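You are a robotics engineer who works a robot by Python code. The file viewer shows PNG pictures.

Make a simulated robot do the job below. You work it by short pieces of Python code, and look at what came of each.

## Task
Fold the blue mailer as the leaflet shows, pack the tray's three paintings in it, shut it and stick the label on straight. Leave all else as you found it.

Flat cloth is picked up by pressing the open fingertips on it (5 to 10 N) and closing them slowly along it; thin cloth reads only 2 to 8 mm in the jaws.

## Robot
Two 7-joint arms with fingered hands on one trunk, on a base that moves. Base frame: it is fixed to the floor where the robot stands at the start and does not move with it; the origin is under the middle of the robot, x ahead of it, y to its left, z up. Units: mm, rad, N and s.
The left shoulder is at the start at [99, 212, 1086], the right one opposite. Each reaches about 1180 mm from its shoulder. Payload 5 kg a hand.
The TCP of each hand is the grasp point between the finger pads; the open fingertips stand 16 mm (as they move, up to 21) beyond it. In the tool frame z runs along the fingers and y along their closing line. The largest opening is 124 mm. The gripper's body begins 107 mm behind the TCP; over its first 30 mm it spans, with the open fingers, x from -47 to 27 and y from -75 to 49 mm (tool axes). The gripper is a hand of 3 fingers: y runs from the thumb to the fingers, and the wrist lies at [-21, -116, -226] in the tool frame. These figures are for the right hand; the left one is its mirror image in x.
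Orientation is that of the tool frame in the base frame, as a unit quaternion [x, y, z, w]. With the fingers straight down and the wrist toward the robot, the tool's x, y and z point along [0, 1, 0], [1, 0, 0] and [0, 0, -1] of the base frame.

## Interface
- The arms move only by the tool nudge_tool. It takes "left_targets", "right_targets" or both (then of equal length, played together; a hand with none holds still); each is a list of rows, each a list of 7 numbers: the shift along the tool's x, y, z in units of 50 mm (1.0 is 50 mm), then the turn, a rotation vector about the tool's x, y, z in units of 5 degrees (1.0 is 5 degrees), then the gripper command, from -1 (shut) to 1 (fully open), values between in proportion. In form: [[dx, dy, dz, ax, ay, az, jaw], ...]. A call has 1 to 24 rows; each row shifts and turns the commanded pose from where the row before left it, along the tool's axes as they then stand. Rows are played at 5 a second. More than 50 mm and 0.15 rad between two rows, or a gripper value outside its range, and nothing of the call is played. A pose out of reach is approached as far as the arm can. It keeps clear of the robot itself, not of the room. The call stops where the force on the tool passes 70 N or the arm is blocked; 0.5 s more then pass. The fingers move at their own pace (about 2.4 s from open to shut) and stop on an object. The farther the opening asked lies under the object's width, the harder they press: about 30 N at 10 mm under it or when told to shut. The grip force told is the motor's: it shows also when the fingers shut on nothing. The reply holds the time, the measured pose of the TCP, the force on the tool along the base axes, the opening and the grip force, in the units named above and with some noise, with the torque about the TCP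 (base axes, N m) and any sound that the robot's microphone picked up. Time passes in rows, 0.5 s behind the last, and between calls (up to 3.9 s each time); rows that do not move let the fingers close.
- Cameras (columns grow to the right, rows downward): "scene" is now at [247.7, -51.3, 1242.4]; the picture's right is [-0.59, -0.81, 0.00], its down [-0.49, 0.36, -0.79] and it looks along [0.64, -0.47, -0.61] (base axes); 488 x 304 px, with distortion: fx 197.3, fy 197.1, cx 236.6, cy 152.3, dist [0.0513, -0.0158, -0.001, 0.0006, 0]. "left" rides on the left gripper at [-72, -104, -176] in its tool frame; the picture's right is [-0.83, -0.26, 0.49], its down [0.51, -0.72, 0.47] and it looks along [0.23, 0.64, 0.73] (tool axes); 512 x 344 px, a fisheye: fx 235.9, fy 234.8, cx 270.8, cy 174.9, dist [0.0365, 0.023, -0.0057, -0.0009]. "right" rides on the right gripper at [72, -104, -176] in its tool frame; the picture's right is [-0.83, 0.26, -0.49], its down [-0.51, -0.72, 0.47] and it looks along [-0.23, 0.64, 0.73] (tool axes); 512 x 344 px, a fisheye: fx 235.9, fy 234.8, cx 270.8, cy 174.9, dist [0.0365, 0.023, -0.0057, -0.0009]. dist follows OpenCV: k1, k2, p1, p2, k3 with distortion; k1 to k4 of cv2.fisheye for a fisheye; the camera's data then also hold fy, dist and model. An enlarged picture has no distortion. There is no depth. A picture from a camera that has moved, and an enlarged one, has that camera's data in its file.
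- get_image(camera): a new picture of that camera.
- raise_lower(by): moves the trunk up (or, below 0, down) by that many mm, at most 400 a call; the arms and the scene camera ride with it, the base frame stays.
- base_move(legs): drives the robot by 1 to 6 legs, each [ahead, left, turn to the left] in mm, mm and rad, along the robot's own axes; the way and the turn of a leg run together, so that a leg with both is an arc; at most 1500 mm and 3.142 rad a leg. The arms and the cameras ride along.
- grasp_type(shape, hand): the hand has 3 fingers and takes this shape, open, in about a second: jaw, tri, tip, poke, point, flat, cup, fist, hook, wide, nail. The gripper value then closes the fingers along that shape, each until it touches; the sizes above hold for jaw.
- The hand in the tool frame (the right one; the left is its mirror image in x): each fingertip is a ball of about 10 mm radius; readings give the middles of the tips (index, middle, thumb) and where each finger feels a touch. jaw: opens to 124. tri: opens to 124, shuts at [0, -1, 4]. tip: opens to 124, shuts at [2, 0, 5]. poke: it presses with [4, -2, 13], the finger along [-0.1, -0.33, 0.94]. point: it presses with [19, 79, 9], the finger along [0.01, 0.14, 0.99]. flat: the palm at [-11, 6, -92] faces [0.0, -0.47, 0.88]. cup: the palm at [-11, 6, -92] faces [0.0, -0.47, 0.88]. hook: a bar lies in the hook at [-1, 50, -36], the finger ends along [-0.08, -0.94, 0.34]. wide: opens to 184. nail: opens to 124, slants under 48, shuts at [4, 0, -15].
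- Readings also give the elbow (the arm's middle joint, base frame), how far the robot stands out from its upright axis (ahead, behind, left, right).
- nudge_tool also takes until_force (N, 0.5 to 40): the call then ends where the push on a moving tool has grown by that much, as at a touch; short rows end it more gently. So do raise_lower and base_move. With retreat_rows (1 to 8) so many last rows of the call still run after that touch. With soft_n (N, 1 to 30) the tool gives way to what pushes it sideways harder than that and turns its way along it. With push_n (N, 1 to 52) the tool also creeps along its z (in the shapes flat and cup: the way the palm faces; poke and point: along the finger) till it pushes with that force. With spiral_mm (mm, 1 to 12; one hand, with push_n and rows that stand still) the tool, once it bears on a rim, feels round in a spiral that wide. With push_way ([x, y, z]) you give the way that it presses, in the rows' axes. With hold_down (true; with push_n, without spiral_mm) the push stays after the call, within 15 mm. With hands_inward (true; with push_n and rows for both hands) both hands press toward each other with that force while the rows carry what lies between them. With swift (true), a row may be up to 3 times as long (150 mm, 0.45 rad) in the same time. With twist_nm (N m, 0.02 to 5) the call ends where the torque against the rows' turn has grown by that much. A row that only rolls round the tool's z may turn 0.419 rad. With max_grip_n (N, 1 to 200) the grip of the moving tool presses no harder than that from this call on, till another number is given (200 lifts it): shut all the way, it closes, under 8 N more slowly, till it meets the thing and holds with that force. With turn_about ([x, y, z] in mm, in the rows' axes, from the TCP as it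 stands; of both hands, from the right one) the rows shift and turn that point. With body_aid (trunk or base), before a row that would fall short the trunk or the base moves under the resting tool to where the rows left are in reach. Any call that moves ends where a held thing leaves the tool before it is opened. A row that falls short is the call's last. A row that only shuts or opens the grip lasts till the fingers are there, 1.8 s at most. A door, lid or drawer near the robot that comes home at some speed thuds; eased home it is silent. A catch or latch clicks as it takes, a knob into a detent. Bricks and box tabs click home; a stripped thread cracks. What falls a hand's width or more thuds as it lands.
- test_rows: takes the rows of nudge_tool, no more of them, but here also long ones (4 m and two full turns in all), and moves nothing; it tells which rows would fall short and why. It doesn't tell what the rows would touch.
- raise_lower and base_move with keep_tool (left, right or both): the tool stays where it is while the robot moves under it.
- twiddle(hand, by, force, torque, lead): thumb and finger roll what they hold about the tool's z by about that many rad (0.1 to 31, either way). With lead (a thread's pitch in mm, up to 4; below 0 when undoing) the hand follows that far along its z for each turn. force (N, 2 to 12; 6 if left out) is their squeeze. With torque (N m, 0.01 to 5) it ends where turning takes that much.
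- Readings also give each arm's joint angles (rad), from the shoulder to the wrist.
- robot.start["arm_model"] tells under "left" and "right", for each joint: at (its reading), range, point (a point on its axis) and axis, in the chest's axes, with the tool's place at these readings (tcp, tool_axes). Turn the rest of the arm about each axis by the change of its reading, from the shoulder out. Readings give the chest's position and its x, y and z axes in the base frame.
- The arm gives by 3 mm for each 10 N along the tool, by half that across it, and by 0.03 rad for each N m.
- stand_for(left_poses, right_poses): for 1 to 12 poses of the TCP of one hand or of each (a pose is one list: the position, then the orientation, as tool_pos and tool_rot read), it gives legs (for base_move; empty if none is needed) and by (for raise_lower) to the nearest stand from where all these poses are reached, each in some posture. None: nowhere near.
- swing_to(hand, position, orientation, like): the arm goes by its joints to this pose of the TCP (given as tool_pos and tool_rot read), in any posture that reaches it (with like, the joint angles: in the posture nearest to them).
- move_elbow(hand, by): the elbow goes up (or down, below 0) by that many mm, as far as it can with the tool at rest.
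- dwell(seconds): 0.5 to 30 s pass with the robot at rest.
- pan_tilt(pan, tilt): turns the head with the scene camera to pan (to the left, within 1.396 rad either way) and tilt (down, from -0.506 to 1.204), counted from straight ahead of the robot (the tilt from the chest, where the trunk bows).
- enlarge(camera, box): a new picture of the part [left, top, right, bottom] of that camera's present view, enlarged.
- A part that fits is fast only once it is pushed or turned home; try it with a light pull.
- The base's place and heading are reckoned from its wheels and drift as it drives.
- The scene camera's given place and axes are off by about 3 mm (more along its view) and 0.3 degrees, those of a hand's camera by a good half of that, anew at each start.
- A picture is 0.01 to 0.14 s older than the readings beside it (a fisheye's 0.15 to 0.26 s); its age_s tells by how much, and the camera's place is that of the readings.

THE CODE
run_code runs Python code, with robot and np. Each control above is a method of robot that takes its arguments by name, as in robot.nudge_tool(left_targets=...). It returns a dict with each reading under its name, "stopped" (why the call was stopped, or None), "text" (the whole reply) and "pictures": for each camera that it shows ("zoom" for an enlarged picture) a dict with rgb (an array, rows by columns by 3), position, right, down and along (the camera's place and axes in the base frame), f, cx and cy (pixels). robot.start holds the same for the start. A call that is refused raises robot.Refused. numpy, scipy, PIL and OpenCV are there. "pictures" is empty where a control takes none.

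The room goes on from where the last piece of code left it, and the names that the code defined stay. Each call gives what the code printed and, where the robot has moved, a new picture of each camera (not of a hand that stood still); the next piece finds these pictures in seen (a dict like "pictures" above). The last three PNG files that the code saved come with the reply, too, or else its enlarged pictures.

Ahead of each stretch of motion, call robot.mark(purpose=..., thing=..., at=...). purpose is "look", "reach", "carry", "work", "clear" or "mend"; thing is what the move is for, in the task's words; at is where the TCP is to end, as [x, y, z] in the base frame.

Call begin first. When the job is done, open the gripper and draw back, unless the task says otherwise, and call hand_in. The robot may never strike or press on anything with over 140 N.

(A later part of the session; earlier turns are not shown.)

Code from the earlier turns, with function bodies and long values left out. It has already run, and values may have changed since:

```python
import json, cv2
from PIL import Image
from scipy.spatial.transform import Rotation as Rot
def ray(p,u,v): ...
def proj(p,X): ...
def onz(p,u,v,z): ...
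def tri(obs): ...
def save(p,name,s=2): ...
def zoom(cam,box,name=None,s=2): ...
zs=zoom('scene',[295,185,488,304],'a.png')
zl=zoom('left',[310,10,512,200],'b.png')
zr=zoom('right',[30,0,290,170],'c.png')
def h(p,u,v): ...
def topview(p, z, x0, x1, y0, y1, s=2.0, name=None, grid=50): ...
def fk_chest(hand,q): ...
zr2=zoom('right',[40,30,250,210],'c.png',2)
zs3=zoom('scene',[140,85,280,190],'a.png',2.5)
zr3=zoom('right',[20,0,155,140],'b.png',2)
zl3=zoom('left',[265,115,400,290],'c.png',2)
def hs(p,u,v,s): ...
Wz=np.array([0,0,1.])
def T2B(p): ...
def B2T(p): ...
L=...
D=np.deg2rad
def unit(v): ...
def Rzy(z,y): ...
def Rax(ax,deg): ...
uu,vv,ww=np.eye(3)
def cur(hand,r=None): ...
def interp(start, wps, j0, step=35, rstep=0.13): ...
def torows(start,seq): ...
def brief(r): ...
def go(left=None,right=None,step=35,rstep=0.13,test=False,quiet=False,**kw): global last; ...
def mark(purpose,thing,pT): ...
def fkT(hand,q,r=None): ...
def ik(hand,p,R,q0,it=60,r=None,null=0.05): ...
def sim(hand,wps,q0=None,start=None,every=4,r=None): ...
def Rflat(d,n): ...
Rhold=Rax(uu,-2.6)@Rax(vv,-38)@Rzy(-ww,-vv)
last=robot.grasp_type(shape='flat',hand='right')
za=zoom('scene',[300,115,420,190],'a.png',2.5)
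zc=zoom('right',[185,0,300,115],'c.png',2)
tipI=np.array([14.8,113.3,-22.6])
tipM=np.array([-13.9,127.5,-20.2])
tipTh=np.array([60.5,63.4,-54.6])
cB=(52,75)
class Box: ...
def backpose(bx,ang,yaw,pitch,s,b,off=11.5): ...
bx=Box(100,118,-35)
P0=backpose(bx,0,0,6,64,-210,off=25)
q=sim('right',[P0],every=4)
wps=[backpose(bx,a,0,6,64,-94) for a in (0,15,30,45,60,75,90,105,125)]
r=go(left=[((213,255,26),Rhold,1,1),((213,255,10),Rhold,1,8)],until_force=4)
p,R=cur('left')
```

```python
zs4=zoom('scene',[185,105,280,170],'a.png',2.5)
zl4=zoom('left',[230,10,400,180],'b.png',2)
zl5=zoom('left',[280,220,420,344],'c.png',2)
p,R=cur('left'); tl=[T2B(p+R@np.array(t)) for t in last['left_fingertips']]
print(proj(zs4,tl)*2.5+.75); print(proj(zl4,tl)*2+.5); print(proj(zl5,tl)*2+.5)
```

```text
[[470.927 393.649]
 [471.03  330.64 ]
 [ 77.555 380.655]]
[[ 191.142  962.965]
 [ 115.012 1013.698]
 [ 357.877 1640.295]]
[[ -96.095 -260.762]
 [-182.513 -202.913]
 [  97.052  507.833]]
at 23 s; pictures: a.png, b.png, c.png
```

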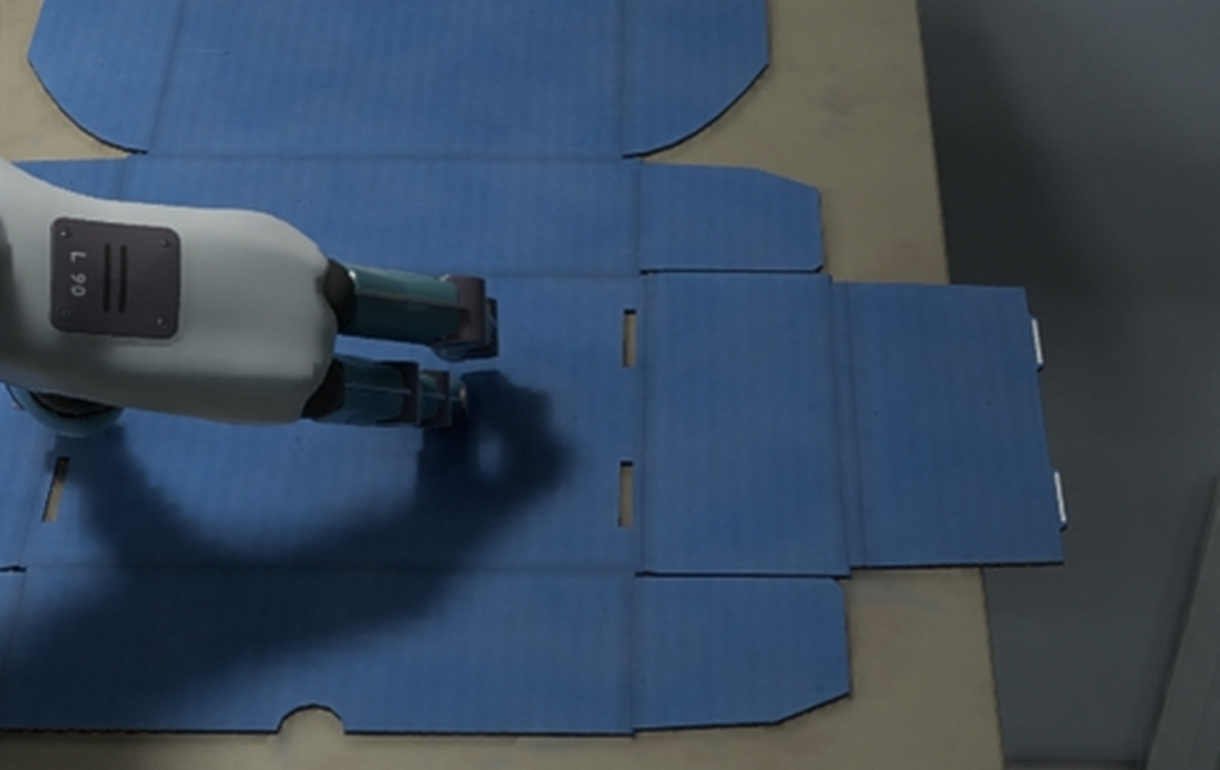

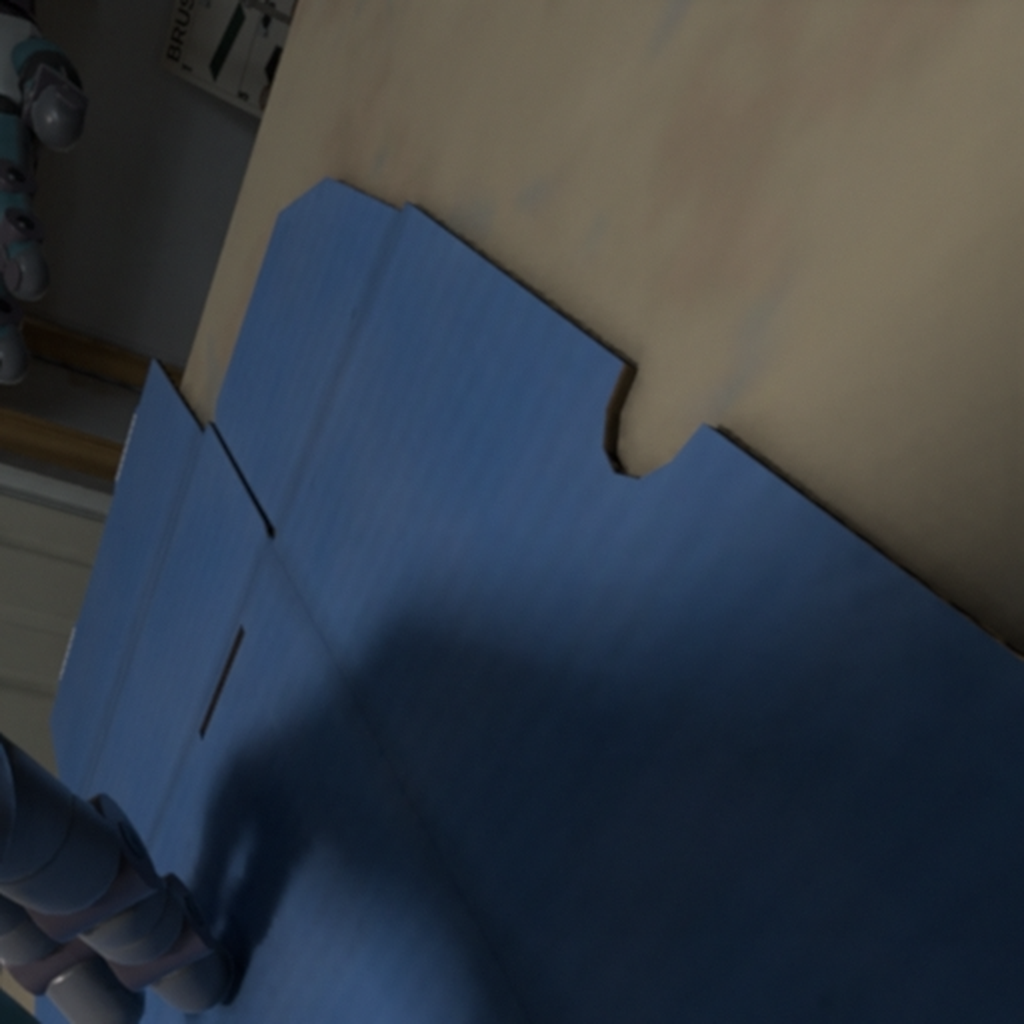

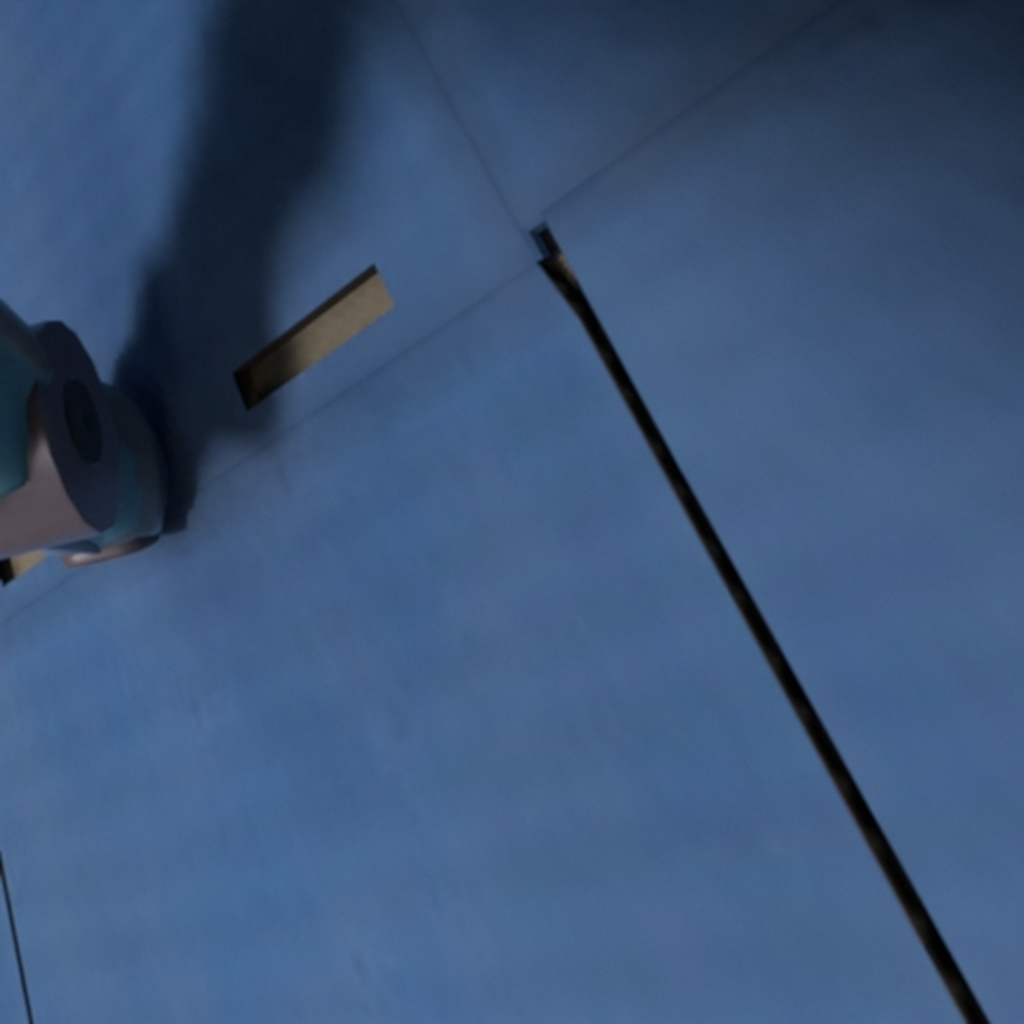

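```python
from scipy.optimize import least_squares
OBS=[]  # (camname, pic, epoch, pointname or xyz, u, v)
def add(cam,p,ep,s,d):
    for k,uv in d.items(): OBS.append((cam,p,ep,k,(uv[0]+.5)/s-.5,(uv[1]+.5)/s-.5))
add('scene',zs,0,2,dict(slotLN=(394,410),slotLF=(318,300),slotRN=(805,434),slotRF=(676,319),flapLN=(113,441)))
add('left',zl,0,2,dict(slotLN=(375,845),slotLF=(315,805),slotRN=(607,695),slotRF=(510,670),flapLN=(246,958),flapRN=(871,565),earFR=(872,658)))
add('right',zr,0,2,dict(slotLN=(569,666),slotLF=(640,635),slotRN=(827,816),slotRF=(861,772),flapLN=(258,523),flapRN=(970,924),flapRF=(998,836)))
add('right',zr2,0,2,dict(slotLN=(528,588),slotLF=(600,528),slotRN=(801,721),slotRF=(843,657),flapLN=(234,487),flapRN=(962,832),flapRF=(1005,716),earFR=(846,851),lfR1=(977,551)))
add('scene',zs3,1,2.5,{k:L[k] for k in ('slotLN','slotLF','slotRN','slotRF','flapLN','flapRN','flapRF','earFR','lfR1','frontR')})
add('right',zr3,1,2,dict(slotRN=(324,746),slotRF=(433,722),slotLF=(158,557),flapRN=(492,875),flapRF=(632,817),lfR1=(688,711),earFR=(298,846)))
add('left',zl3,1,2,dict(slotRN=(383,587),slotRF=(328,466),flapRN=(686,497),flapRF=(548,295),lfR1=(287,166),earFR=(599,679),frontR=(479,778),notchR=(308,857)))
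add('scene',zs4,1,2.5,dict(slotRN=(626,494),slotRF=(629,338),slotLN=(55,490),flapRN=(1063,562),flapRF=(1025,287),earFR=(851,692),earFR2=(778,721),frontR=(633,733),notchR=(345,731),notchL=(277,730)))
add('left',zl4,1,2,dict(slotRN=(222,682),flapRN=(156,359),earFR=(279,214),earFR2=(329,178),frontR=(409,203),notchR=(626,362),notchL=(706,424)))
add('left',zl5,1,2,dict(slotLN=(313,337)))
KN={}
p,R=cur('right')
for n,t in zip(('rI','rM','rT'),last['right_fingertips']): KN[n]=T2B(p+R@np.array(t))
for n,t in zip(('lI','lM','lT'),[[-8.1,70.8,4.6],[15.4,71.7,4.7],[-0.4,-71.9,2.5]]): KN[n]=T2B(np.array([212.5,255,44.7])+Rhold@np.array(t))
KN['lI2']=tl[0]
add('scene',za,1,2.5,dict(rI=(128,308),rM=(103,243),rT=(263,417)))
add('scene',zs4,1,2.5,dict(lI2=(446,398)))
add('right',zc,1,2,dict(lI=(607,803),lM=(668,806),lT=(540,760)))
add('left',zl4,1,2,dict(rT=(58,124),rI=(26,275),lI2=(192,972)))
names=sorted({o[3] for o in OBS if o[3] not in KN}); cams=['scene','left','right']
def corr(p,e):
    C=np.stack([p['right'],p['down'],p['along']],1); C2=C@Rot.from_rotvec(e[3:]).as_matrix()
    q=dict(p); q['position']=np.array(p['position'])+C@e[:3]; q['right'],q['down'],q['along']=C2.T; return q
x0=[0]*22
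for n in names:
    o=[o for o in OBS if o[3]==n][-1]; x0+=list(onz(o[1],o[4],o[5],822)[:2])
def res(x,det=False):
    out=[]
    for cam,p,ep,k,u,v in OBS:
        e=x[6*cams.index(cam):][:6]*np.array([1,1,1,.001,.001,.001])
        if k in KN: X=KN[k]; sg=2.0
        else:
            i=22+2*names.index(k); X=np.array([x[i],x[i+1],822.5+x[21]]); sg=0.8
            if ep==0: X=Rax(ww,x[20]*0.1)@X+[x[18],x[19],0]
        d=(proj(corr(p,e),X)[0]-[u,v]); out+=list(d/sg)
        if det and np.linalg.norm(d)>1.5: print(cam,ep,k,d)
    out+=list(x[:6]/[3,3,5,5,5,5])+list(x[6:12]/[2,2,3,3,3,3])+list(x[12:18]/[2,2,3,3,3,3])+list(x[18:21]/10)+[x[21]/1.0]
    return np.array(out)
sol=least_squares(res,np.array(x0,float),loss='soft_l1',f_scale=2); x=sol.x; res(x,True)
print(x[:6],x[6:12],x[12:18],x[18:22],np.std(res(x)))
CE={c:x[6*i:6*i+6]*np.array([1,1,1,.001,.001,.001]) for i,c in enumerate(cams)}
for n in names: i=22+2*names.index(n); print(n,B2T([x[i],x[i+1],822.5]))
```

```text
left 0 flapLN [0.039 1.829]
right 0 slotLN [ 1.801 -0.276]
right 0 slotLF [ 1.395 -0.735]
right 0 flapLN [ 2.498 -0.67 ]
scene 1 lI2 [2.515 0.33 ]
right 1 lI [ 1.727 -2.356]
right 1 lM [ 0.295 -6.534]
right 1 lT [ 0.664 -2.364]
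left 1 rT [ 3.041 -1.171]
left 1 rI [3.618 0.461]
left 1 lI2 [-0.725 -7.019]
[ 3.565 -1.277  2.02   0.951  3.614 -0.582] [-0.136  0.856  1.594 -1.106  0.796  0.716] [ 3.98   0.042 -3.729 -5.075 -3.915  0.435] [-0.648  3.768  5.949  0.45 ] 0.8194286026624543
earFR [82.074 44.584 10.5  ]
earFR2 [69.511 69.352 10.5  ]
flapLN [145.032 477.718  10.5  ]
flapRF [281.053 -34.052  10.5  ]
flapRN [140.249 -33.086  10.5  ]
frontR [ 64.573 117.207  10.5  ]
lfR1 [477.566  60.015  10.5  ]
notchL [ 65.172 233.448  10.5  ]
notchR [ 64.82  210.947  10.5  ]
slotLF [253.73  323.241  10.5  ]
slotLN [172.882 323.724  10.5  ]
slotRF [252.105 119.463  10.5  ]
slotRN [171.203 119.926  10.5  ]
at 23 s; pictures: none, as the robot has not moved
```

```python
def zoom(cam,box,name=None,s=2):
    r=robot.enlarge(camera=cam,box=[int(b) for b in box]); p=corr(r['pictures']['zoom'],CE[cam]); p['s']=s
    if name: save(p,name,s)
    return p
def pic(cam,name=None,s=2):
    p=corr(robot.get_image(camera=cam)['pictures'][cam],CE[cam]); p['s']=s
    if name: save(p,name,s)
    return p
zs3c=corr(zs3,CE['scene']); ZT=819.8
E=[onz(*hs(zs3c,*uv,2.5),ZT) for uv in [(5,708),(1028,712),(955,68),(300,62)]]; print(np.array(E))
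print(np.arctan2(*(E[2]-E[1])[[1,0]]),np.arctan2(*(E[0]-E[1])[[1,0]])-np.pi/2)
th=0.075
U=np.array([np.cos(th),np.sin(th),0]);V=np.array([-np.sin(th),np.cos(th),0])
RT=np.stack([U,V,Wz],1); OT=np.array([E[1][0]-1,E[1][1],ZT]); print(OT)
LT={k:B2T(onz(*hs(zs3c,*v,2.5),ZT+3)) for k,v in L.items()}
c0=np.mean([LT[k] for k in ('slotRN','slotRF','slotLN','slotLF')],0)
dd=LT['flapLN']+LT['flapLF']-LT['flapRN']-LT['flapRF']; b0=Box(c0[0],c0[1],np.degrees(np.arctan2(dd[1],dd[0]))-90); print(c0,b0.deg)
print({k:tuple(np.round(b0.inv(LT[k]),1)[:2].tolist()) for k in LT})
print(cur('left')[0], b0.inv(cur('left')[0]))
```

```text
[[ 566.832 -132.224  819.8  ]
 [ 604.516 -640.994  819.8  ]
 [1178.392 -600.192  819.8  ]
 [1146.    -102.636  819.8  ]]
0.07097961327405725 0.07393456579882907
[ 603.516 -640.994  819.8  ]
[215.643 225.85    3.   ] -0.38526298073041687
{'slotRN': (-40.3, -102.1), 'slotRF': (40.0, -101.4), 'slotLN': (-41.0, 101.8), 'slotLF': (41.2, 101.7), 'flapRN': (-71.5, -254.9), 'flapRF': (70.8, -255.5), 'flapLN': (-71.1, 254.1), 'flapLF': (70.5, 255.3), 'sideRN': (-76.8, -179.4), 'sideRF': (77.4, -177.5), 'sideLN': (-77.8, 178.7), 'sideLF': (76.0, 180.0), 'baseNL': (-77.0, 105.5), 'baseNR': (-76.1, -106.7), 'baseFL': (76.9, 103.9), 'baseFR': (76.6, -107.0), 'frontL': (-146.4, 104.7), 'frontR': (-146.8, -105.6), 'notch': (-136.6, 0.6), 'earFR': (-130.7, -177.5), 'earFR2': (-143.0, -153.7), 'earFL': (-130.4, 175.9), 'earFL2': (-142.9, 151.0), 'backL': (146.0, 104.7), 'backR': (145.4, -105.5), 'earBR': (129.0, -177.5), 'earBR2': (141.9, -153.0), 'lidL0': (148.2, 96.4), 'lidR0': (148.4, -97.5), 'lidL1': (294.5, 96.7), 'lidR1': (294.5, -95.6), 'lfR1': (268.1, -157.6), 'lfR2': (212.0, -158.5), 'lfL1': (267.8, 158.9), 'lfL2': (212.5, 158.7), 'tuckL': (295.9, 91.0), 'tuckR':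 (297.0, -91.9), 'tuckEnd': (359.9, 1.8), 'creaseR': (2.1, -110.3), 'creaseL': (-0.4, 108.4), 'ridgeR1': (2.9, -178.8), 'ridgeR2': (2.9, -184.2), 'tabR': (-40.9, -258.7)}
[216.031 259.437  17.1  ] [ 0.162 33.589 17.1  ]
at 23 s; pictures: none, as the robot has not moved
```

```python
p,R=cur('left'); hp=b0.inv(p); hR=b0.R.T@R
bx=Box(100,130,-35)
wl=[]
for t in np.linspace(0,1,13)[1:]:
    s=t*t*(3-2*t)*0.5+t*0.5
    b=Box(*(b0.c+(bx.c-b0.c)*s)[:2],b0.deg+(bx.deg-b0.deg)*s); wl.append(b.W(hp,hR))
go(left=wl,test=True)
mark('carry','blue mailer',wl[-1][0])
down=lambda R:[float(x) for x in R.T@np.array([0,0,-1.])]
r=go(left=[(p,R,1,2)]+wl,push_n=6,push_way=down(R),hold_down=True)
```

```text
12 rows: every row is in reach
left fingertips at the last pose, as now bent (base frame): [[677.0, -526.0, 830.0], [687.0, -544.0, 846.0], [744.0, -415.0, 832.0]]
t=29.1 stopped=None
 l p=[118.6 160.5  18.5] z=[ 0.49 -0.37 -0.79] y=[-0.56 -0.83  0.04] F=[1.1 1.4 3.7] w=110.1 g=0.0 q=[ 1.44  0.78 -1.36  1.67  1.92 -0.76 -1.89]
 r p=[ 154.8 -274.7  -68.1] z=[ 0.18  0.52 -0.83] y=[0.27 0.79 0.55] F=[ 0.5 -0.9 -0.2] w=0.0 g=0.0 q=[ 1.09  0.87 -0.88  0.95  2.49 -1.19 -1.82]
  | left_still pressing with: 6
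  | left_touch: [[-14.2, 73.5, 12.7], -, [-7.0, -80.1, 10.9]]
  | left joints allow a turn about the tool's z of: [3.491, -2.269]
at 29 s; pictures: scene, left
```

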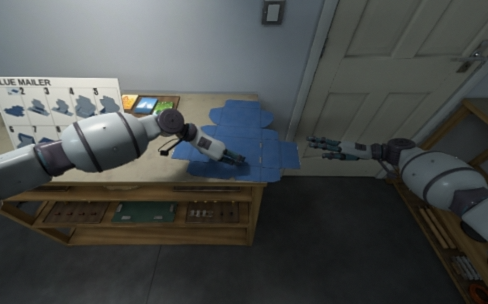

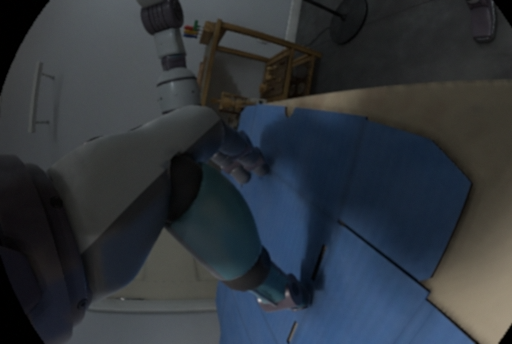

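```python
def topT(p,z,u0,u1,v0,v1,s=2.0,name=None,grid=50,polys=None):
    W=int((v1-v0)*s);H=int((u1-u0)*s)
    jj,ii=np.meshgrid(np.arange(W),np.arange(H))
    X=np.stack([u1-ii/s,v1-jj/s,np.full(ii.shape,z,float)],-1).reshape(-1,3)@RT.T+OT
    uv=proj(p,X).reshape(H,W,2).astype(np.float32)
    im=cv2.remap(np.ascontiguousarray(p['rgb']),uv[...,0],uv[...,1],cv2.INTER_CUBIC)
    for x in np.arange(np.ceil(u0/grid)*grid,u1,grid):
        i=int((u1-x)*s); cv2.putText(im,str(int(x)),(2,i+4),0,0.4,(255,255,0),1)
        for y in np.arange(np.ceil(v0/grid)*grid,v1,grid): cv2.drawMarker(im,(int((v1-y)*s),i),(255,255,0),0,5,1)
    for y in np.arange(np.ceil(v0/grid)*grid,v1,grid): cv2.putText(im,str(int(y)),(int((v1-y)*s)-10,12),0,0.4,(255,255,0),1)
    if name: Image.fromarray(im).save(name)
z=zoom('scene',[160,90,310,195],'a.png',2.5)
print(last['left_fingertips'], last['left_wrist_torque'])
```

```text
[[-8.0, 66.9, 4.5], [15.4, 71.7, 4.7], [-2.3, -70.8, 0.7]] [0.24, -0.13, 0.08]
at 31 s; pictures: a.png
```

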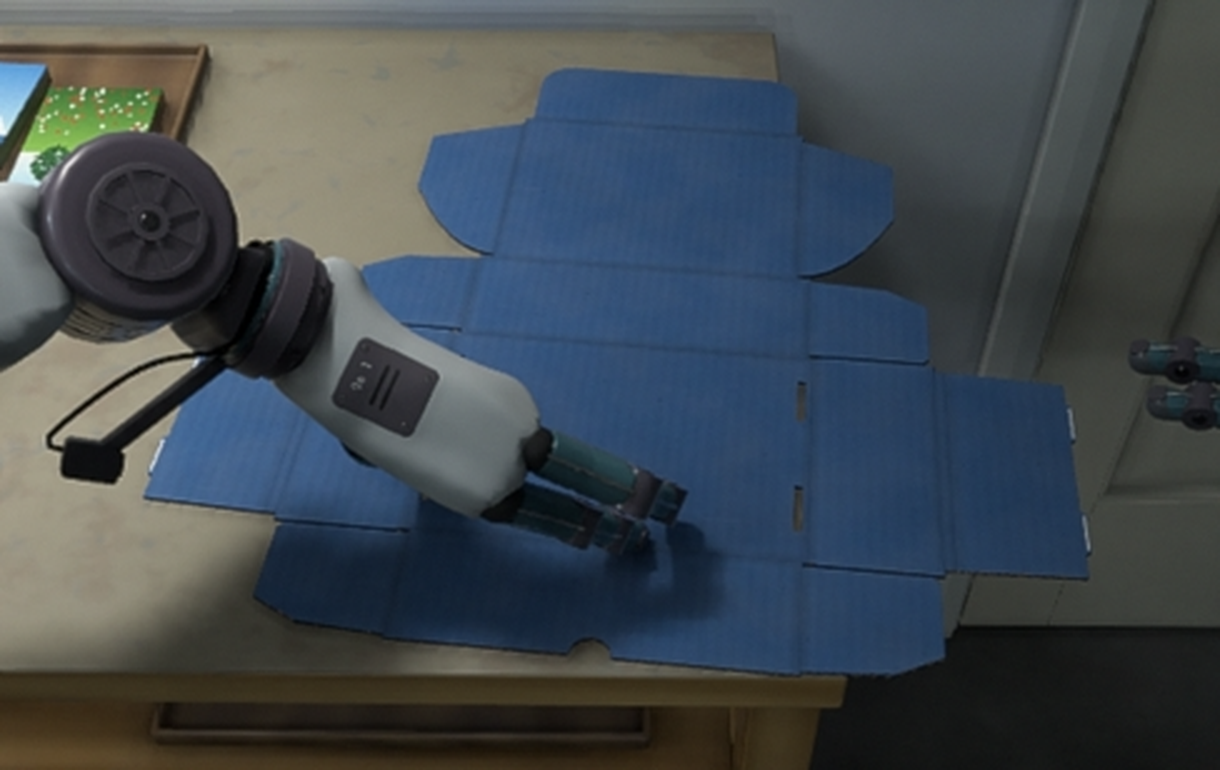

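```python
A0,B0,HW=76.7,109.0,70.0
def hinge(M,pt,ax,deg):
    R=Rax(ax,deg); T=np.eye(4); T[:3,:3]=R; T[:3,3]=np.array(pt)-R@np.array(pt,float); return M@T
ANG0=dict(F=0,B=0,L=0,R=0,eFL=0,eFR=0,eBL=0,eBR=0,Lr=0,Li=0,Rr=0,Ri=0,lid=0,fL=0,fR=0,tuck=0)
def frames(bx,an):
    a=dict(ANG0); a.update(an); zc=1.5
    M=np.eye(4); M[:3,:3]=bx.R; M[:3,3]=bx.c; F={'base':M}
    F['F']=hinge(M,(-A0,0,zc),vv,a['F']); F['B']=hinge(M,(A0,0,zc),-vv,a['B'])
    F['lid']=hinge(F['B'],(147,0,zc),-vv,a['lid']); F['tuck']=hinge(F['lid'],(295,0,zc),-vv,a['tuck'])
    for s,n in ((1,'L'),(-1,'R')):
        F[n]=hinge(M,(0,s*B0,zc),s*uu,a[n]); F[n+'r']=hinge(F[n],(0,s*179,zc),s*uu,a[n+'r']); F[n+'i']=hinge(F[n+'r'],(0,s*185,zc),s*uu,a[n+'i'])
        F['eF'+n]=hinge(F['F'],(0,s*105.5,zc),s*uu,a['eF'+n]); F['eB'+n]=hinge(F['B'],(0,s*105.5,zc),s*uu,a['eB'+n])
        F['f'+n]=hinge(F['lid'],(0,s*96.5,zc),s*uu,a['f'+n])
    return F
POLY={'base':[(-A0,-B0),(A0,-B0),(A0,B0),(-A0,B0)],'F':[(-A0,-105.5),(-146.6,-105.5),(-146.6,-11),(-137,0),(-146.6,11),(-146.6,105.5),(-A0,105.5)],'B':[(A0,-105.5),(147,-105.5),(147,105.5),(A0,105.5)],
'lid':[(147,-96.5),(295,-96.5),(295,96.5),(147,96.5)],'tuck':[(295,-91.5),(345,-90),(356,-84),(360,-73),(360,73),(356,84),(345,90),(295,91.5)]}
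for s,n in ((1,'L'),(-1,'R')):
    POLY[n]=[(-77,s*B0),(-77,s*179),(77,s*179),(77,s*B0)]; POLY[n+'r']=[(-71,s*179),(-71,s*185),(71,s*185),(71,s*179)]; POLY[n+'i']=[(-71,s*185),(-71,s*255),(71,s*255),(71,s*185)]
    for t,m in ((-1,'F'),(1,'B')): POLY['e'+m+n]=[(t*79,s*105.5),(t*80,s*177),(t*130,s*177),(t*142.5,s*152.5),(t*145,s*105.5)]
    POLY['f'+n]=[(149,s*96.5),(153,s*113),(168,s*133),(190,s*148),(212,s*158.5),(268,s*158.5),(289,s*96.5)]
def MP(F,k,ab,z=3.0): return (F[k]@np.array([ab[0],ab[1],z,1.]))[:3]
def overlay(p,bx,an,name,z=3.0,keys=None,extra=None):
    s=p.get('s',2); im=np.array(Image.fromarray(p['rgb']).resize((int(p['rgb'].shape[1]*s),int(p['rgb'].shape[0]*s)),Image.LANCZOS))
    F=frames(bx,an)
    for k in (keys or POLY):
        uv=(proj(p,[T2B(MP(F,k,ab,z)) for ab in POLY[k]])+.5)*s-.5
        cv2.polylines(im,[np.int32(np.round(uv*4))],True,(255,255,0),1,cv2.LINE_AA,2)
    for X in (extra if extra is not None else []):
        uv=(proj(p,[T2B(X)])[0]+.5)*s-.5; cv2.circle(im,tuple(int(c) for c in uv),4,(255,0,0),1)
    Image.fromarray(im).save(name)
def fit(obs,bx,an,free,pose=True):
    # obs: (pic,(u,v) in saved px,panel,(a,b)[,z])
    def un(x):
        b=Box(*x[:3]) if pose else bx; a=dict(an); a.update(dict(zip(free,x[3:]))); return b,a
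    def f(x):
        b,a=un(x); F=frames(b,a); out=[]
        for o in obs:
            p,uv,k,ab=o[:4]; s=p.get('s',2); out+=list((proj(p,[T2B(MP(F,k,ab,o[4] if len(o)>4 else 3.0))])[0]+.5)*s-.5-np.array(uv))
        return np.array(out+list((x-x0)*1e-3))
    x0=np.array([bx.c[0],bx.c[1],bx.deg]+[an.get(k,0) for k in free],float)
    so=least_squares(f,x0); b,a=un(so.x)
    print('box %.1f %.1f %.2f'%(b.c[0],b.c[1],b.deg),{k:round(float(a[k]),1) for k in free},'res',np.round(f(so.x)[:2*len(obs)],0)); return b,a
an={}
bx,an=fit([(z,(801,402),'base',(40.6,-101.8)),(z,(798,508),'base',(-40.6,-101.8)),(z,(145,497),'Li',(-71,255)),(z,(1088,577),'Ri',(-71,-255)),(z,(1064,385),'Ri',(71,-255)),(z,(892,169),'fR',(268,-158.5)),(z,(433,137),'fL',(268,158.5)),(z,(254,596),'eFL',(-130,177))],Box(140,100,-4),an,['R'])
overlay(z,bx,an,'a.png')
p,R=cur('left'); print([bx.inv(p+R@np.array(t)) for t in last['left_fingertips']], MP(frames(bx,an),'B',(136,-105.5)))
```

```text
box 155.8 113.8 -5.89 {'R': -0.2} res [ 0. -1.  0.  0. -2.  0.  1.  1. -0. -1.  1. -3.  1. -1. -1.  1.]
[array([-76.776, -14.857,  12.648]), array([-62.458, -27.397,  27.084]), array([ -9.44 , 105.446,  13.766])] [280.292  -5.088   3.   ]
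at 31 s; pictures: a.png
```

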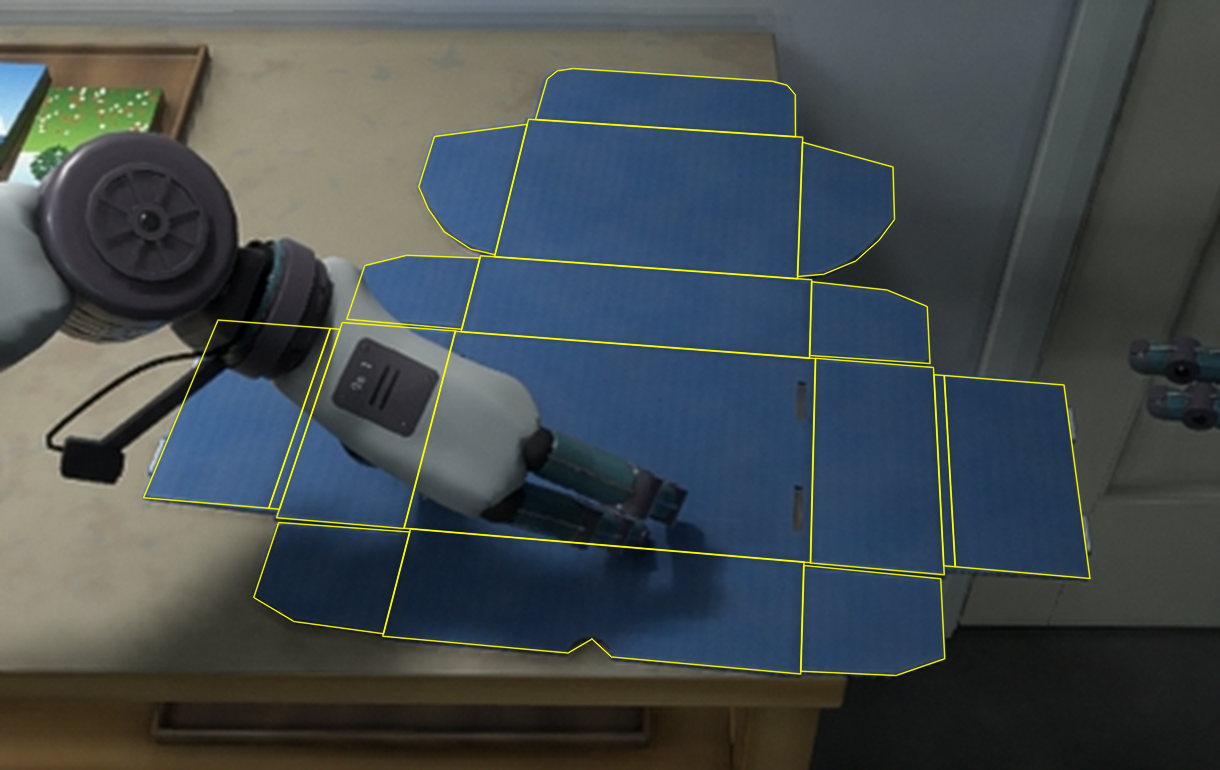

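```python
p,R=cur('left'); piv=p+R@np.array(last['left_fingertips'][2]); pivb=bx.inv(piv)
def turned(deg):
    b=Box(0,0,deg); c=piv-b.R@pivb; return Box(c[0],c[1],deg)
def pullpose(b,yaw,roll,a=83,bb=-236,z=1.5):
    d=np.array([np.sin(D(yaw)),np.cos(D(yaw)),0]); R=Rax(d,roll)@Rflat(d,-ww)
    return b.P((a,bb,z))-R@tipI,R
wr=[pullpose(bx,20,30,a=100,z=24),pullpose(bx,20,30,a=98)]
for t in np.linspace(0,1,9):
    wr.append((*pullpose(turned(bx.deg+(-35-bx.deg)*t),20+15*t,30+20*t,a=86),1,2))
P0=wr[2]
print([bx.inv(P0[0]+P0[1]@t) for t in (tipI,tipM,tipTh)], turned(-35).c)
p,R=cur('right'); print([bx.inv(p+R@t) for t in (tipI,tipM,tipTh)])
go(right=wr,test=True); sim('right',wr)
```

```text
[array([  86. , -236. ,    1.5]), array([ 115.652, -229.375,   -8.89 ]), array([  35.496, -284.231,   28.436])] [104.502 127.87    0.   ]
[array([  43.104, -303.516,   13.487]), array([  74.048, -297.346,   19.445]), array([ -15.043, -350.634,   12.319])]
24 rows: every row is in reach
right fingertips at the last pose, as now bent (base frame): [[659.0, -754.0, 829.0], [684.0, -753.0, 804.0], [611.0, -791.0, 856.0]]
3 [ 178. -207.  -47.] q [ 1.22  0.62 -0.72  0.67  2.15 -1.48 -1.26] err 0.0 0.00 elbow [-221. -353.  205.] wrist [ 192. -434.   68.]
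7 [ 150. -206.  -69.] q [ 1.1   0.62 -0.56  0.77  2.05 -1.48 -1.21] err 0.0 0.00 elbow [-254. -357.  174.] wrist [ 163. -434.   44.]
11 [  95. -203.  -66.] q [ 0.89  0.68 -0.4   1.03  2.02 -1.42 -1.02] err 0.0 0.00 elbow [-327. -383.  140.] wrist [ 101. -435.   37.]
15 [  41. -193.  -63.] q [ 0.69  0.7  -0.25  1.24  2.   -1.37 -0.87] err 0.0 0.00 elbow [-394. -394.  114.] wrist [  40. -429.   31.]
19 [ -12. -177.  -60.] q [ 0.51  0.68 -0.12  1.42  1.98 -1.32 -0.74] err 0.0 0.00 elbow [-459. -393.   94.] wrist [ -22. -417.   25.]
22 [ -50. -161.  -57.] q [ 0.38  0.66 -0.04  1.53  1.96 -1.28 -0.65] err 0.0 0.00 elbow [-506. -385.   82.] wrist [ -68. -403.   20.]
at 34 s; pictures: scene
```

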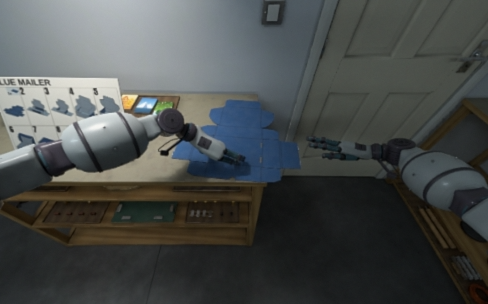

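```python
wr[0]=pullpose(bx,20,25,a=98,bb=-278,z=6); wr[1]=pullpose(bx,20,30,a=94)
mark('work','blue mailer',wr[-1][0])
r=go(right=wr)
z=zoom('scene',[160,90,310,200],'a.png',2.5)
```

```text
t=39.4 stopped=None
 l p=[118.  157.3  19.1] z=[ 0.49 -0.38 -0.79] y=[-0.57 -0.82  0.05] F=[-1.2 -0.6  7.8] w=109.2 g=0.1 q=[ 1.43  0.78 -1.35  1.67  1.93 -0.77 -1.9 ]
 r p=[ -48.1 -162.5  -56.4] z=[-0.28  0.78 -0.57] y=[0.8  0.51 0.3 ] F=[ 1.7  0.1 -0.6] w=0.0 g=0.0 q=[ 0.6   1.04 -0.67  1.54  2.54 -0.93 -0.96]
  | left_still pressing with: 6
  | left_touch: [[-13.1, 68.4, 15.1], -, [-7.9, -75.5, 12.9]]
  | right_touch: [[9.7, 116.4, -25.4], [-4.9, 112.2, -40.9], -]
  | right joints allow a turn about the tool's z of: [4.014, -2.269]
at 40 s; pictures: scene, right, a.png
```

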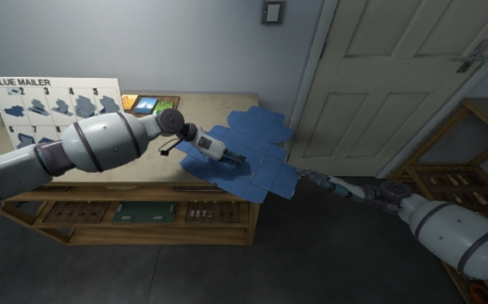

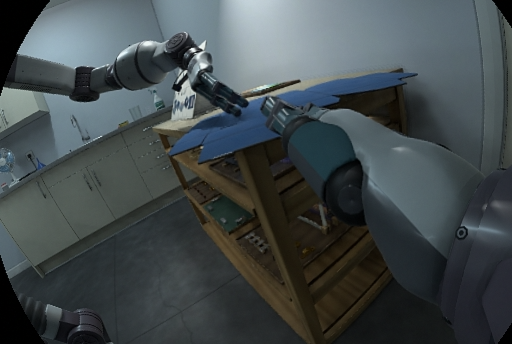

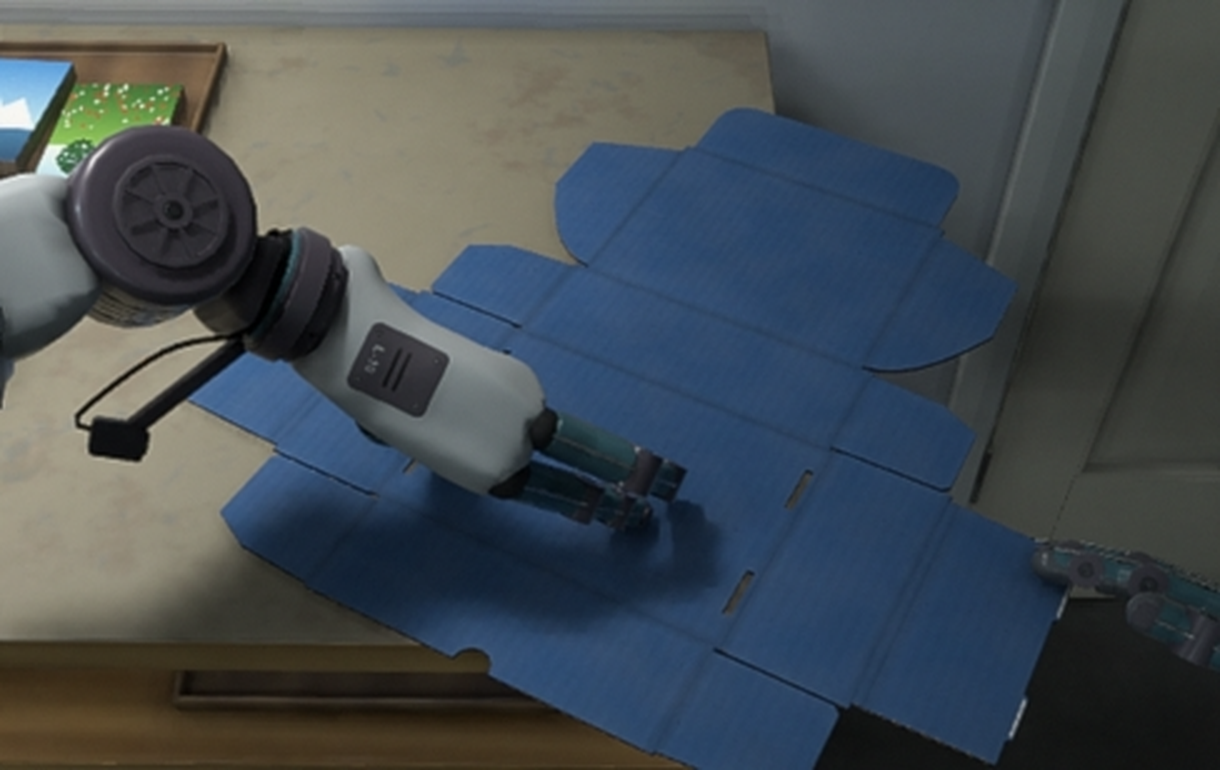

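```python
bx,an=fit([(z,(799,489),'base',(40.6,-101.8)),(z,(738,592),'base',(-40.6,-101.8)),(z,(189,400),'Li',(-71,255)),(z,(994,762),'Ri',(-71,-255)),(z,(1018,285),'fR',(268,-158.5)),(z,(592,143),'fL',(268,158.5)),(z,(221,513),'eFL',(-130,177)),(z,(976,433),'eBR',(130,-177)),(z,(853,706),'R',(-77,-179)),(z,(950,490),'R',(77,-179))],Box(104,128,-35),an,['R'])
overlay(z,bx,an,'a.png')
p,R=cur('left'); print([bx.inv(p+R@np.array(t)) for t in last['left_fingertips']], MP(frames(bx,an),'B',(136,-105.5)))
p,R=cur('right'); print([bx.inv(p+R@np.array(t)) for t in last['right_fingertips']], last['chest position'])
```

```text
box 115.0 119.4 -28.09 {'R': -0.3} res [ 1. -0.  2.  0. -8. -3.  4. -1.  1. -2.  2. -2. -0.  0.  2. -1. -4. -1.  1.  5.]
[array([-24.274, -24.769,  11.114]), array([ -8.301, -37.71 ,  28.471]), array([ -8.792, 102.694,  13.875])] [185.249 -37.7     3.   ]
[array([  53.143, -242.629,    8.781]), array([  73.919, -232.454,  -14.026]), array([  22.577, -295.388,   36.275])] [44.8, -565.8, 1290.3]
at 40 s; pictures: a.png
```

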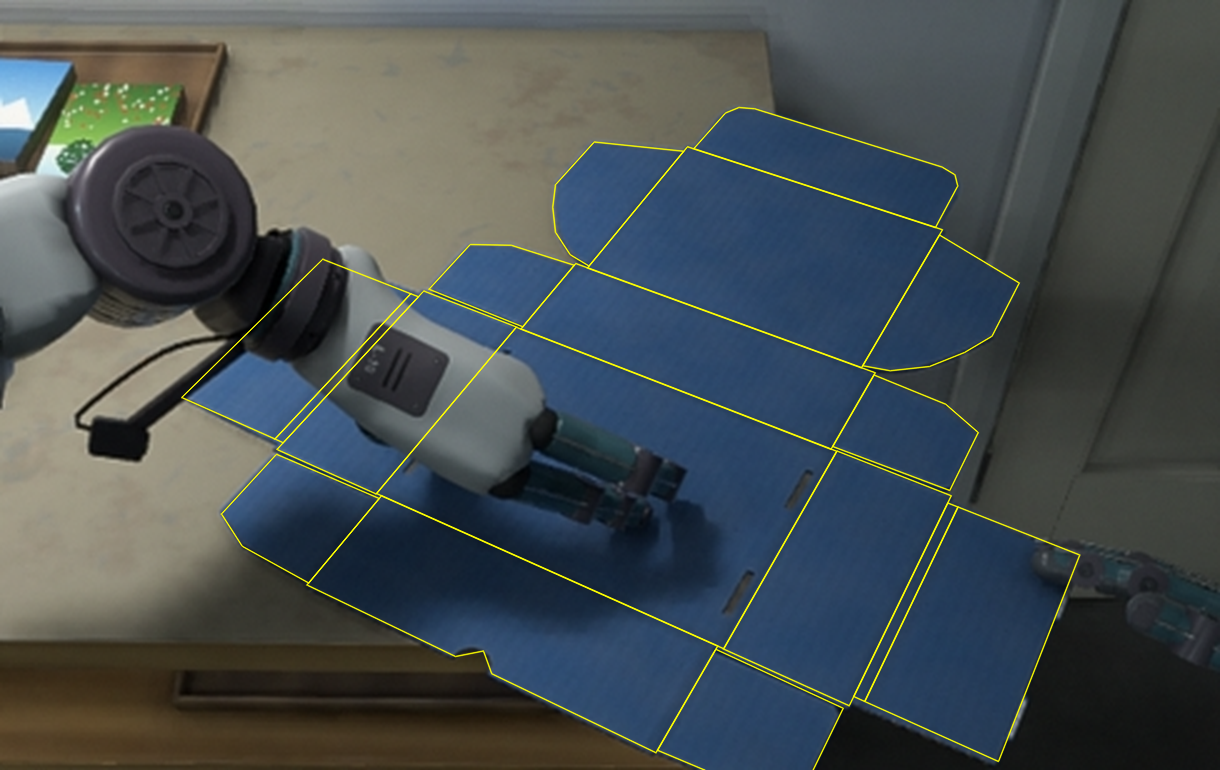

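```python
def backpose(bx,ang,s=57,b=-92,off=11.5,yaw=3,pitch=6,roll=12):
    Rr=Rax(vv,-ang)
    d=np.array([np.sin(D(yaw))*np.cos(D(pitch)),np.cos(D(yaw))*np.cos(D(pitch)),np.sin(D(pitch))])
    R=Rr@Rax(d,roll)@Rflat(d,ww); tip=np.array([A0,b,1.5])+Rr@np.array([s,0,-off])
    return bx.W(tip-R@tipM,R)
P1=backpose(bx,0,off=22); print([bx.inv(P1[0]+P1[1]@t) for t in (tipI,tipM,tipTh)], P1[0]+P1[1]@tipM)
p,R=cur('right'); dB=bx.R
w0=(p+dB@np.array([10,-45,0]),R)
P2=backpose(bx,0,s=10,b=-275,off=35,roll=-65,yaw=8)
P3=backpose(bx,0,s=45,b=-200,off=35,roll=5,yaw=8)
wr=[w0,P2,P3,P1]
for pp,RR,_ in interp(cur('right'),wr,1)[::2]: print([np.round(bx.inv(pp+RR@t)) for t in (tipI,tipM,tipTh)])
go(right=wr,test=True); go(right=wr+[backpose(bx,a) for a in range(0,126,25)],test=True)
```

```text
[array([ 161.981, -106.926,  -23.414]), array([133.7, -92. , -20.5]), array([ 202.643, -166.427,  -43.629])] [189.578 -24.707 -20.5  ]
[array([  52., -265.,    2.]), array([  75., -254.,  -17.]), array([  19., -321.,   40.])]
[array([  64., -289.,    3.]), array([  85., -278.,  -18.]), array([  36., -346.,   43.])]
[array([  77., -291.,    3.]), array([  92., -278.,  -22.]), array([  60., -350.,   46.])]
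[array([  86., -293.,    1.]), array([  94., -278.,  -27.]), array([  80., -354.,   43.])]
[array([  91., -293.,   -3.]), array([  92., -277.,  -31.]), array([  96., -357.,   36.])]
[array([  92., -292.,   -7.]), array([  87., -275.,  -33.]), array([ 107., -358.,   26.])]
[array([ 110., -278.,  -18.]), array([  98., -260.,  -42.]), array([ 133., -344.,    8.])]
[array([ 124., -263.,  -27.]), array([ 106., -244.,  -46.]), array([ 154., -329.,   -9.])]
[array([ 134., -248.,  -33.]), array([ 112., -229.,  -47.]), array([ 169., -313.,  -25.])]
[array([ 142., -233.,  -35.]), array([ 117., -214.,  -42.]), array([ 179., -297.,  -39.])]
[array([ 148., -218.,  -33.]), array([ 122., -200.,  -34.]), array([ 185., -281.,  -48.])]
[array([ 155., -162.,  -28.]), array([ 128., -146.,  -27.]), array([ 194., -224.,  -46.])]
[array([ 162., -107.,  -23.]), array([134., -92., -21.]), array([ 203., -166.,  -44.])]
25 rows: every row is in reach
right fingertips at the last pose, as now bent (base frame): [[814.0, -671.0, 787.0], [792.0, -646.0, 793.0], [820.0, -737.0, 773.0]]
46 rows: every row is in reach
right fingertips at the last pose, as now bent (base frame): [[709.0, -626.0, 903.0], [726.0, -617.0, 875.0], [679.0, -676.0, 938.0]]
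at 42 s; pictures: scene
```

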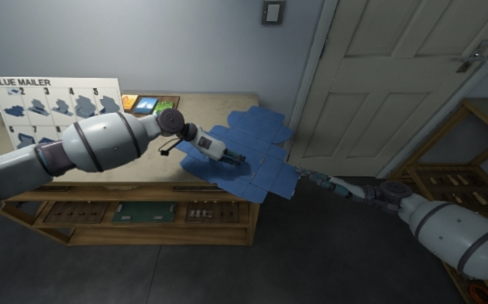

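```python
mark('reach','blue mailer',P1[0])
r=go(right=wr,rstep=0.145)
mark('work','blue mailer',backpose(bx,55)[0])
r=go(right=[(*backpose(bx,a,b=-92+min(a,30)*0.2),1,1) for a in range(0,56,5)])
z=zoom('scene',[160,70,320,200],'a.png',2.5)
```

```text
t=48.0 stopped=None
 l p=[117.9 157.5  18.8] z=[ 0.49 -0.38 -0.78] y=[-0.57 -0.82  0.04] F=[ 0.6 -0.9  5.9] w=109.9 g=0.1 q=[ 1.43  0.78 -1.35  1.67  1.93 -0.77 -1.9 ]
 r p=[ 157.5 -132.9   42.8] z=[0.35 0.23 0.91] y=[ 0.39  0.85 -0.36] F=[ 0.1 -0.   0.6] w=0.0 g=0.1 q=[ 0.61  0.23  0.05  1.13  2.44 -1.28  1.36]
  | left_still pressing with: 6
  | left_touch: [[-13.2, 66.8, 14.6], -, [-6.0, -76.5, 12.5]]
  | right joints allow a turn about the tool's z of: [0.873, -2.793]
t=51.2 stopped=None
 l p=[117.  157.9  24.5] z=[ 0.49 -0.38 -0.78] y=[-0.57 -0.82  0.05] F=[-1.1  0.7  7.2] w=108.6 g=0.0 q=[ 1.44  0.78 -1.35  1.68  1.92 -0.78 -1.88]
 r p=[ 94.5 -92.6  94.1] z=[-0.37  0.63  0.68] y=[ 0.69  0.68 -0.26] F=[ 0.9 -3.7 -2.6] w=119.1 g=0.0 q=[ 0.75  0.29  0.02  1.09  2.23 -1.63  0.64]
  | left_still pressing with: 6
  | left_touch: [[-14.5, 66.5, 14.7], -, [-6.6, -76.0, 11.8]]
  | right_touch: [[17.1, 115.9, -23.6], [-15.3, 126.0, -14.9], -]
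  | right joints allow a turn about the tool's z of: [1.047, -1.571]
at 52 s; pictures: scene, right, left, a.png
```

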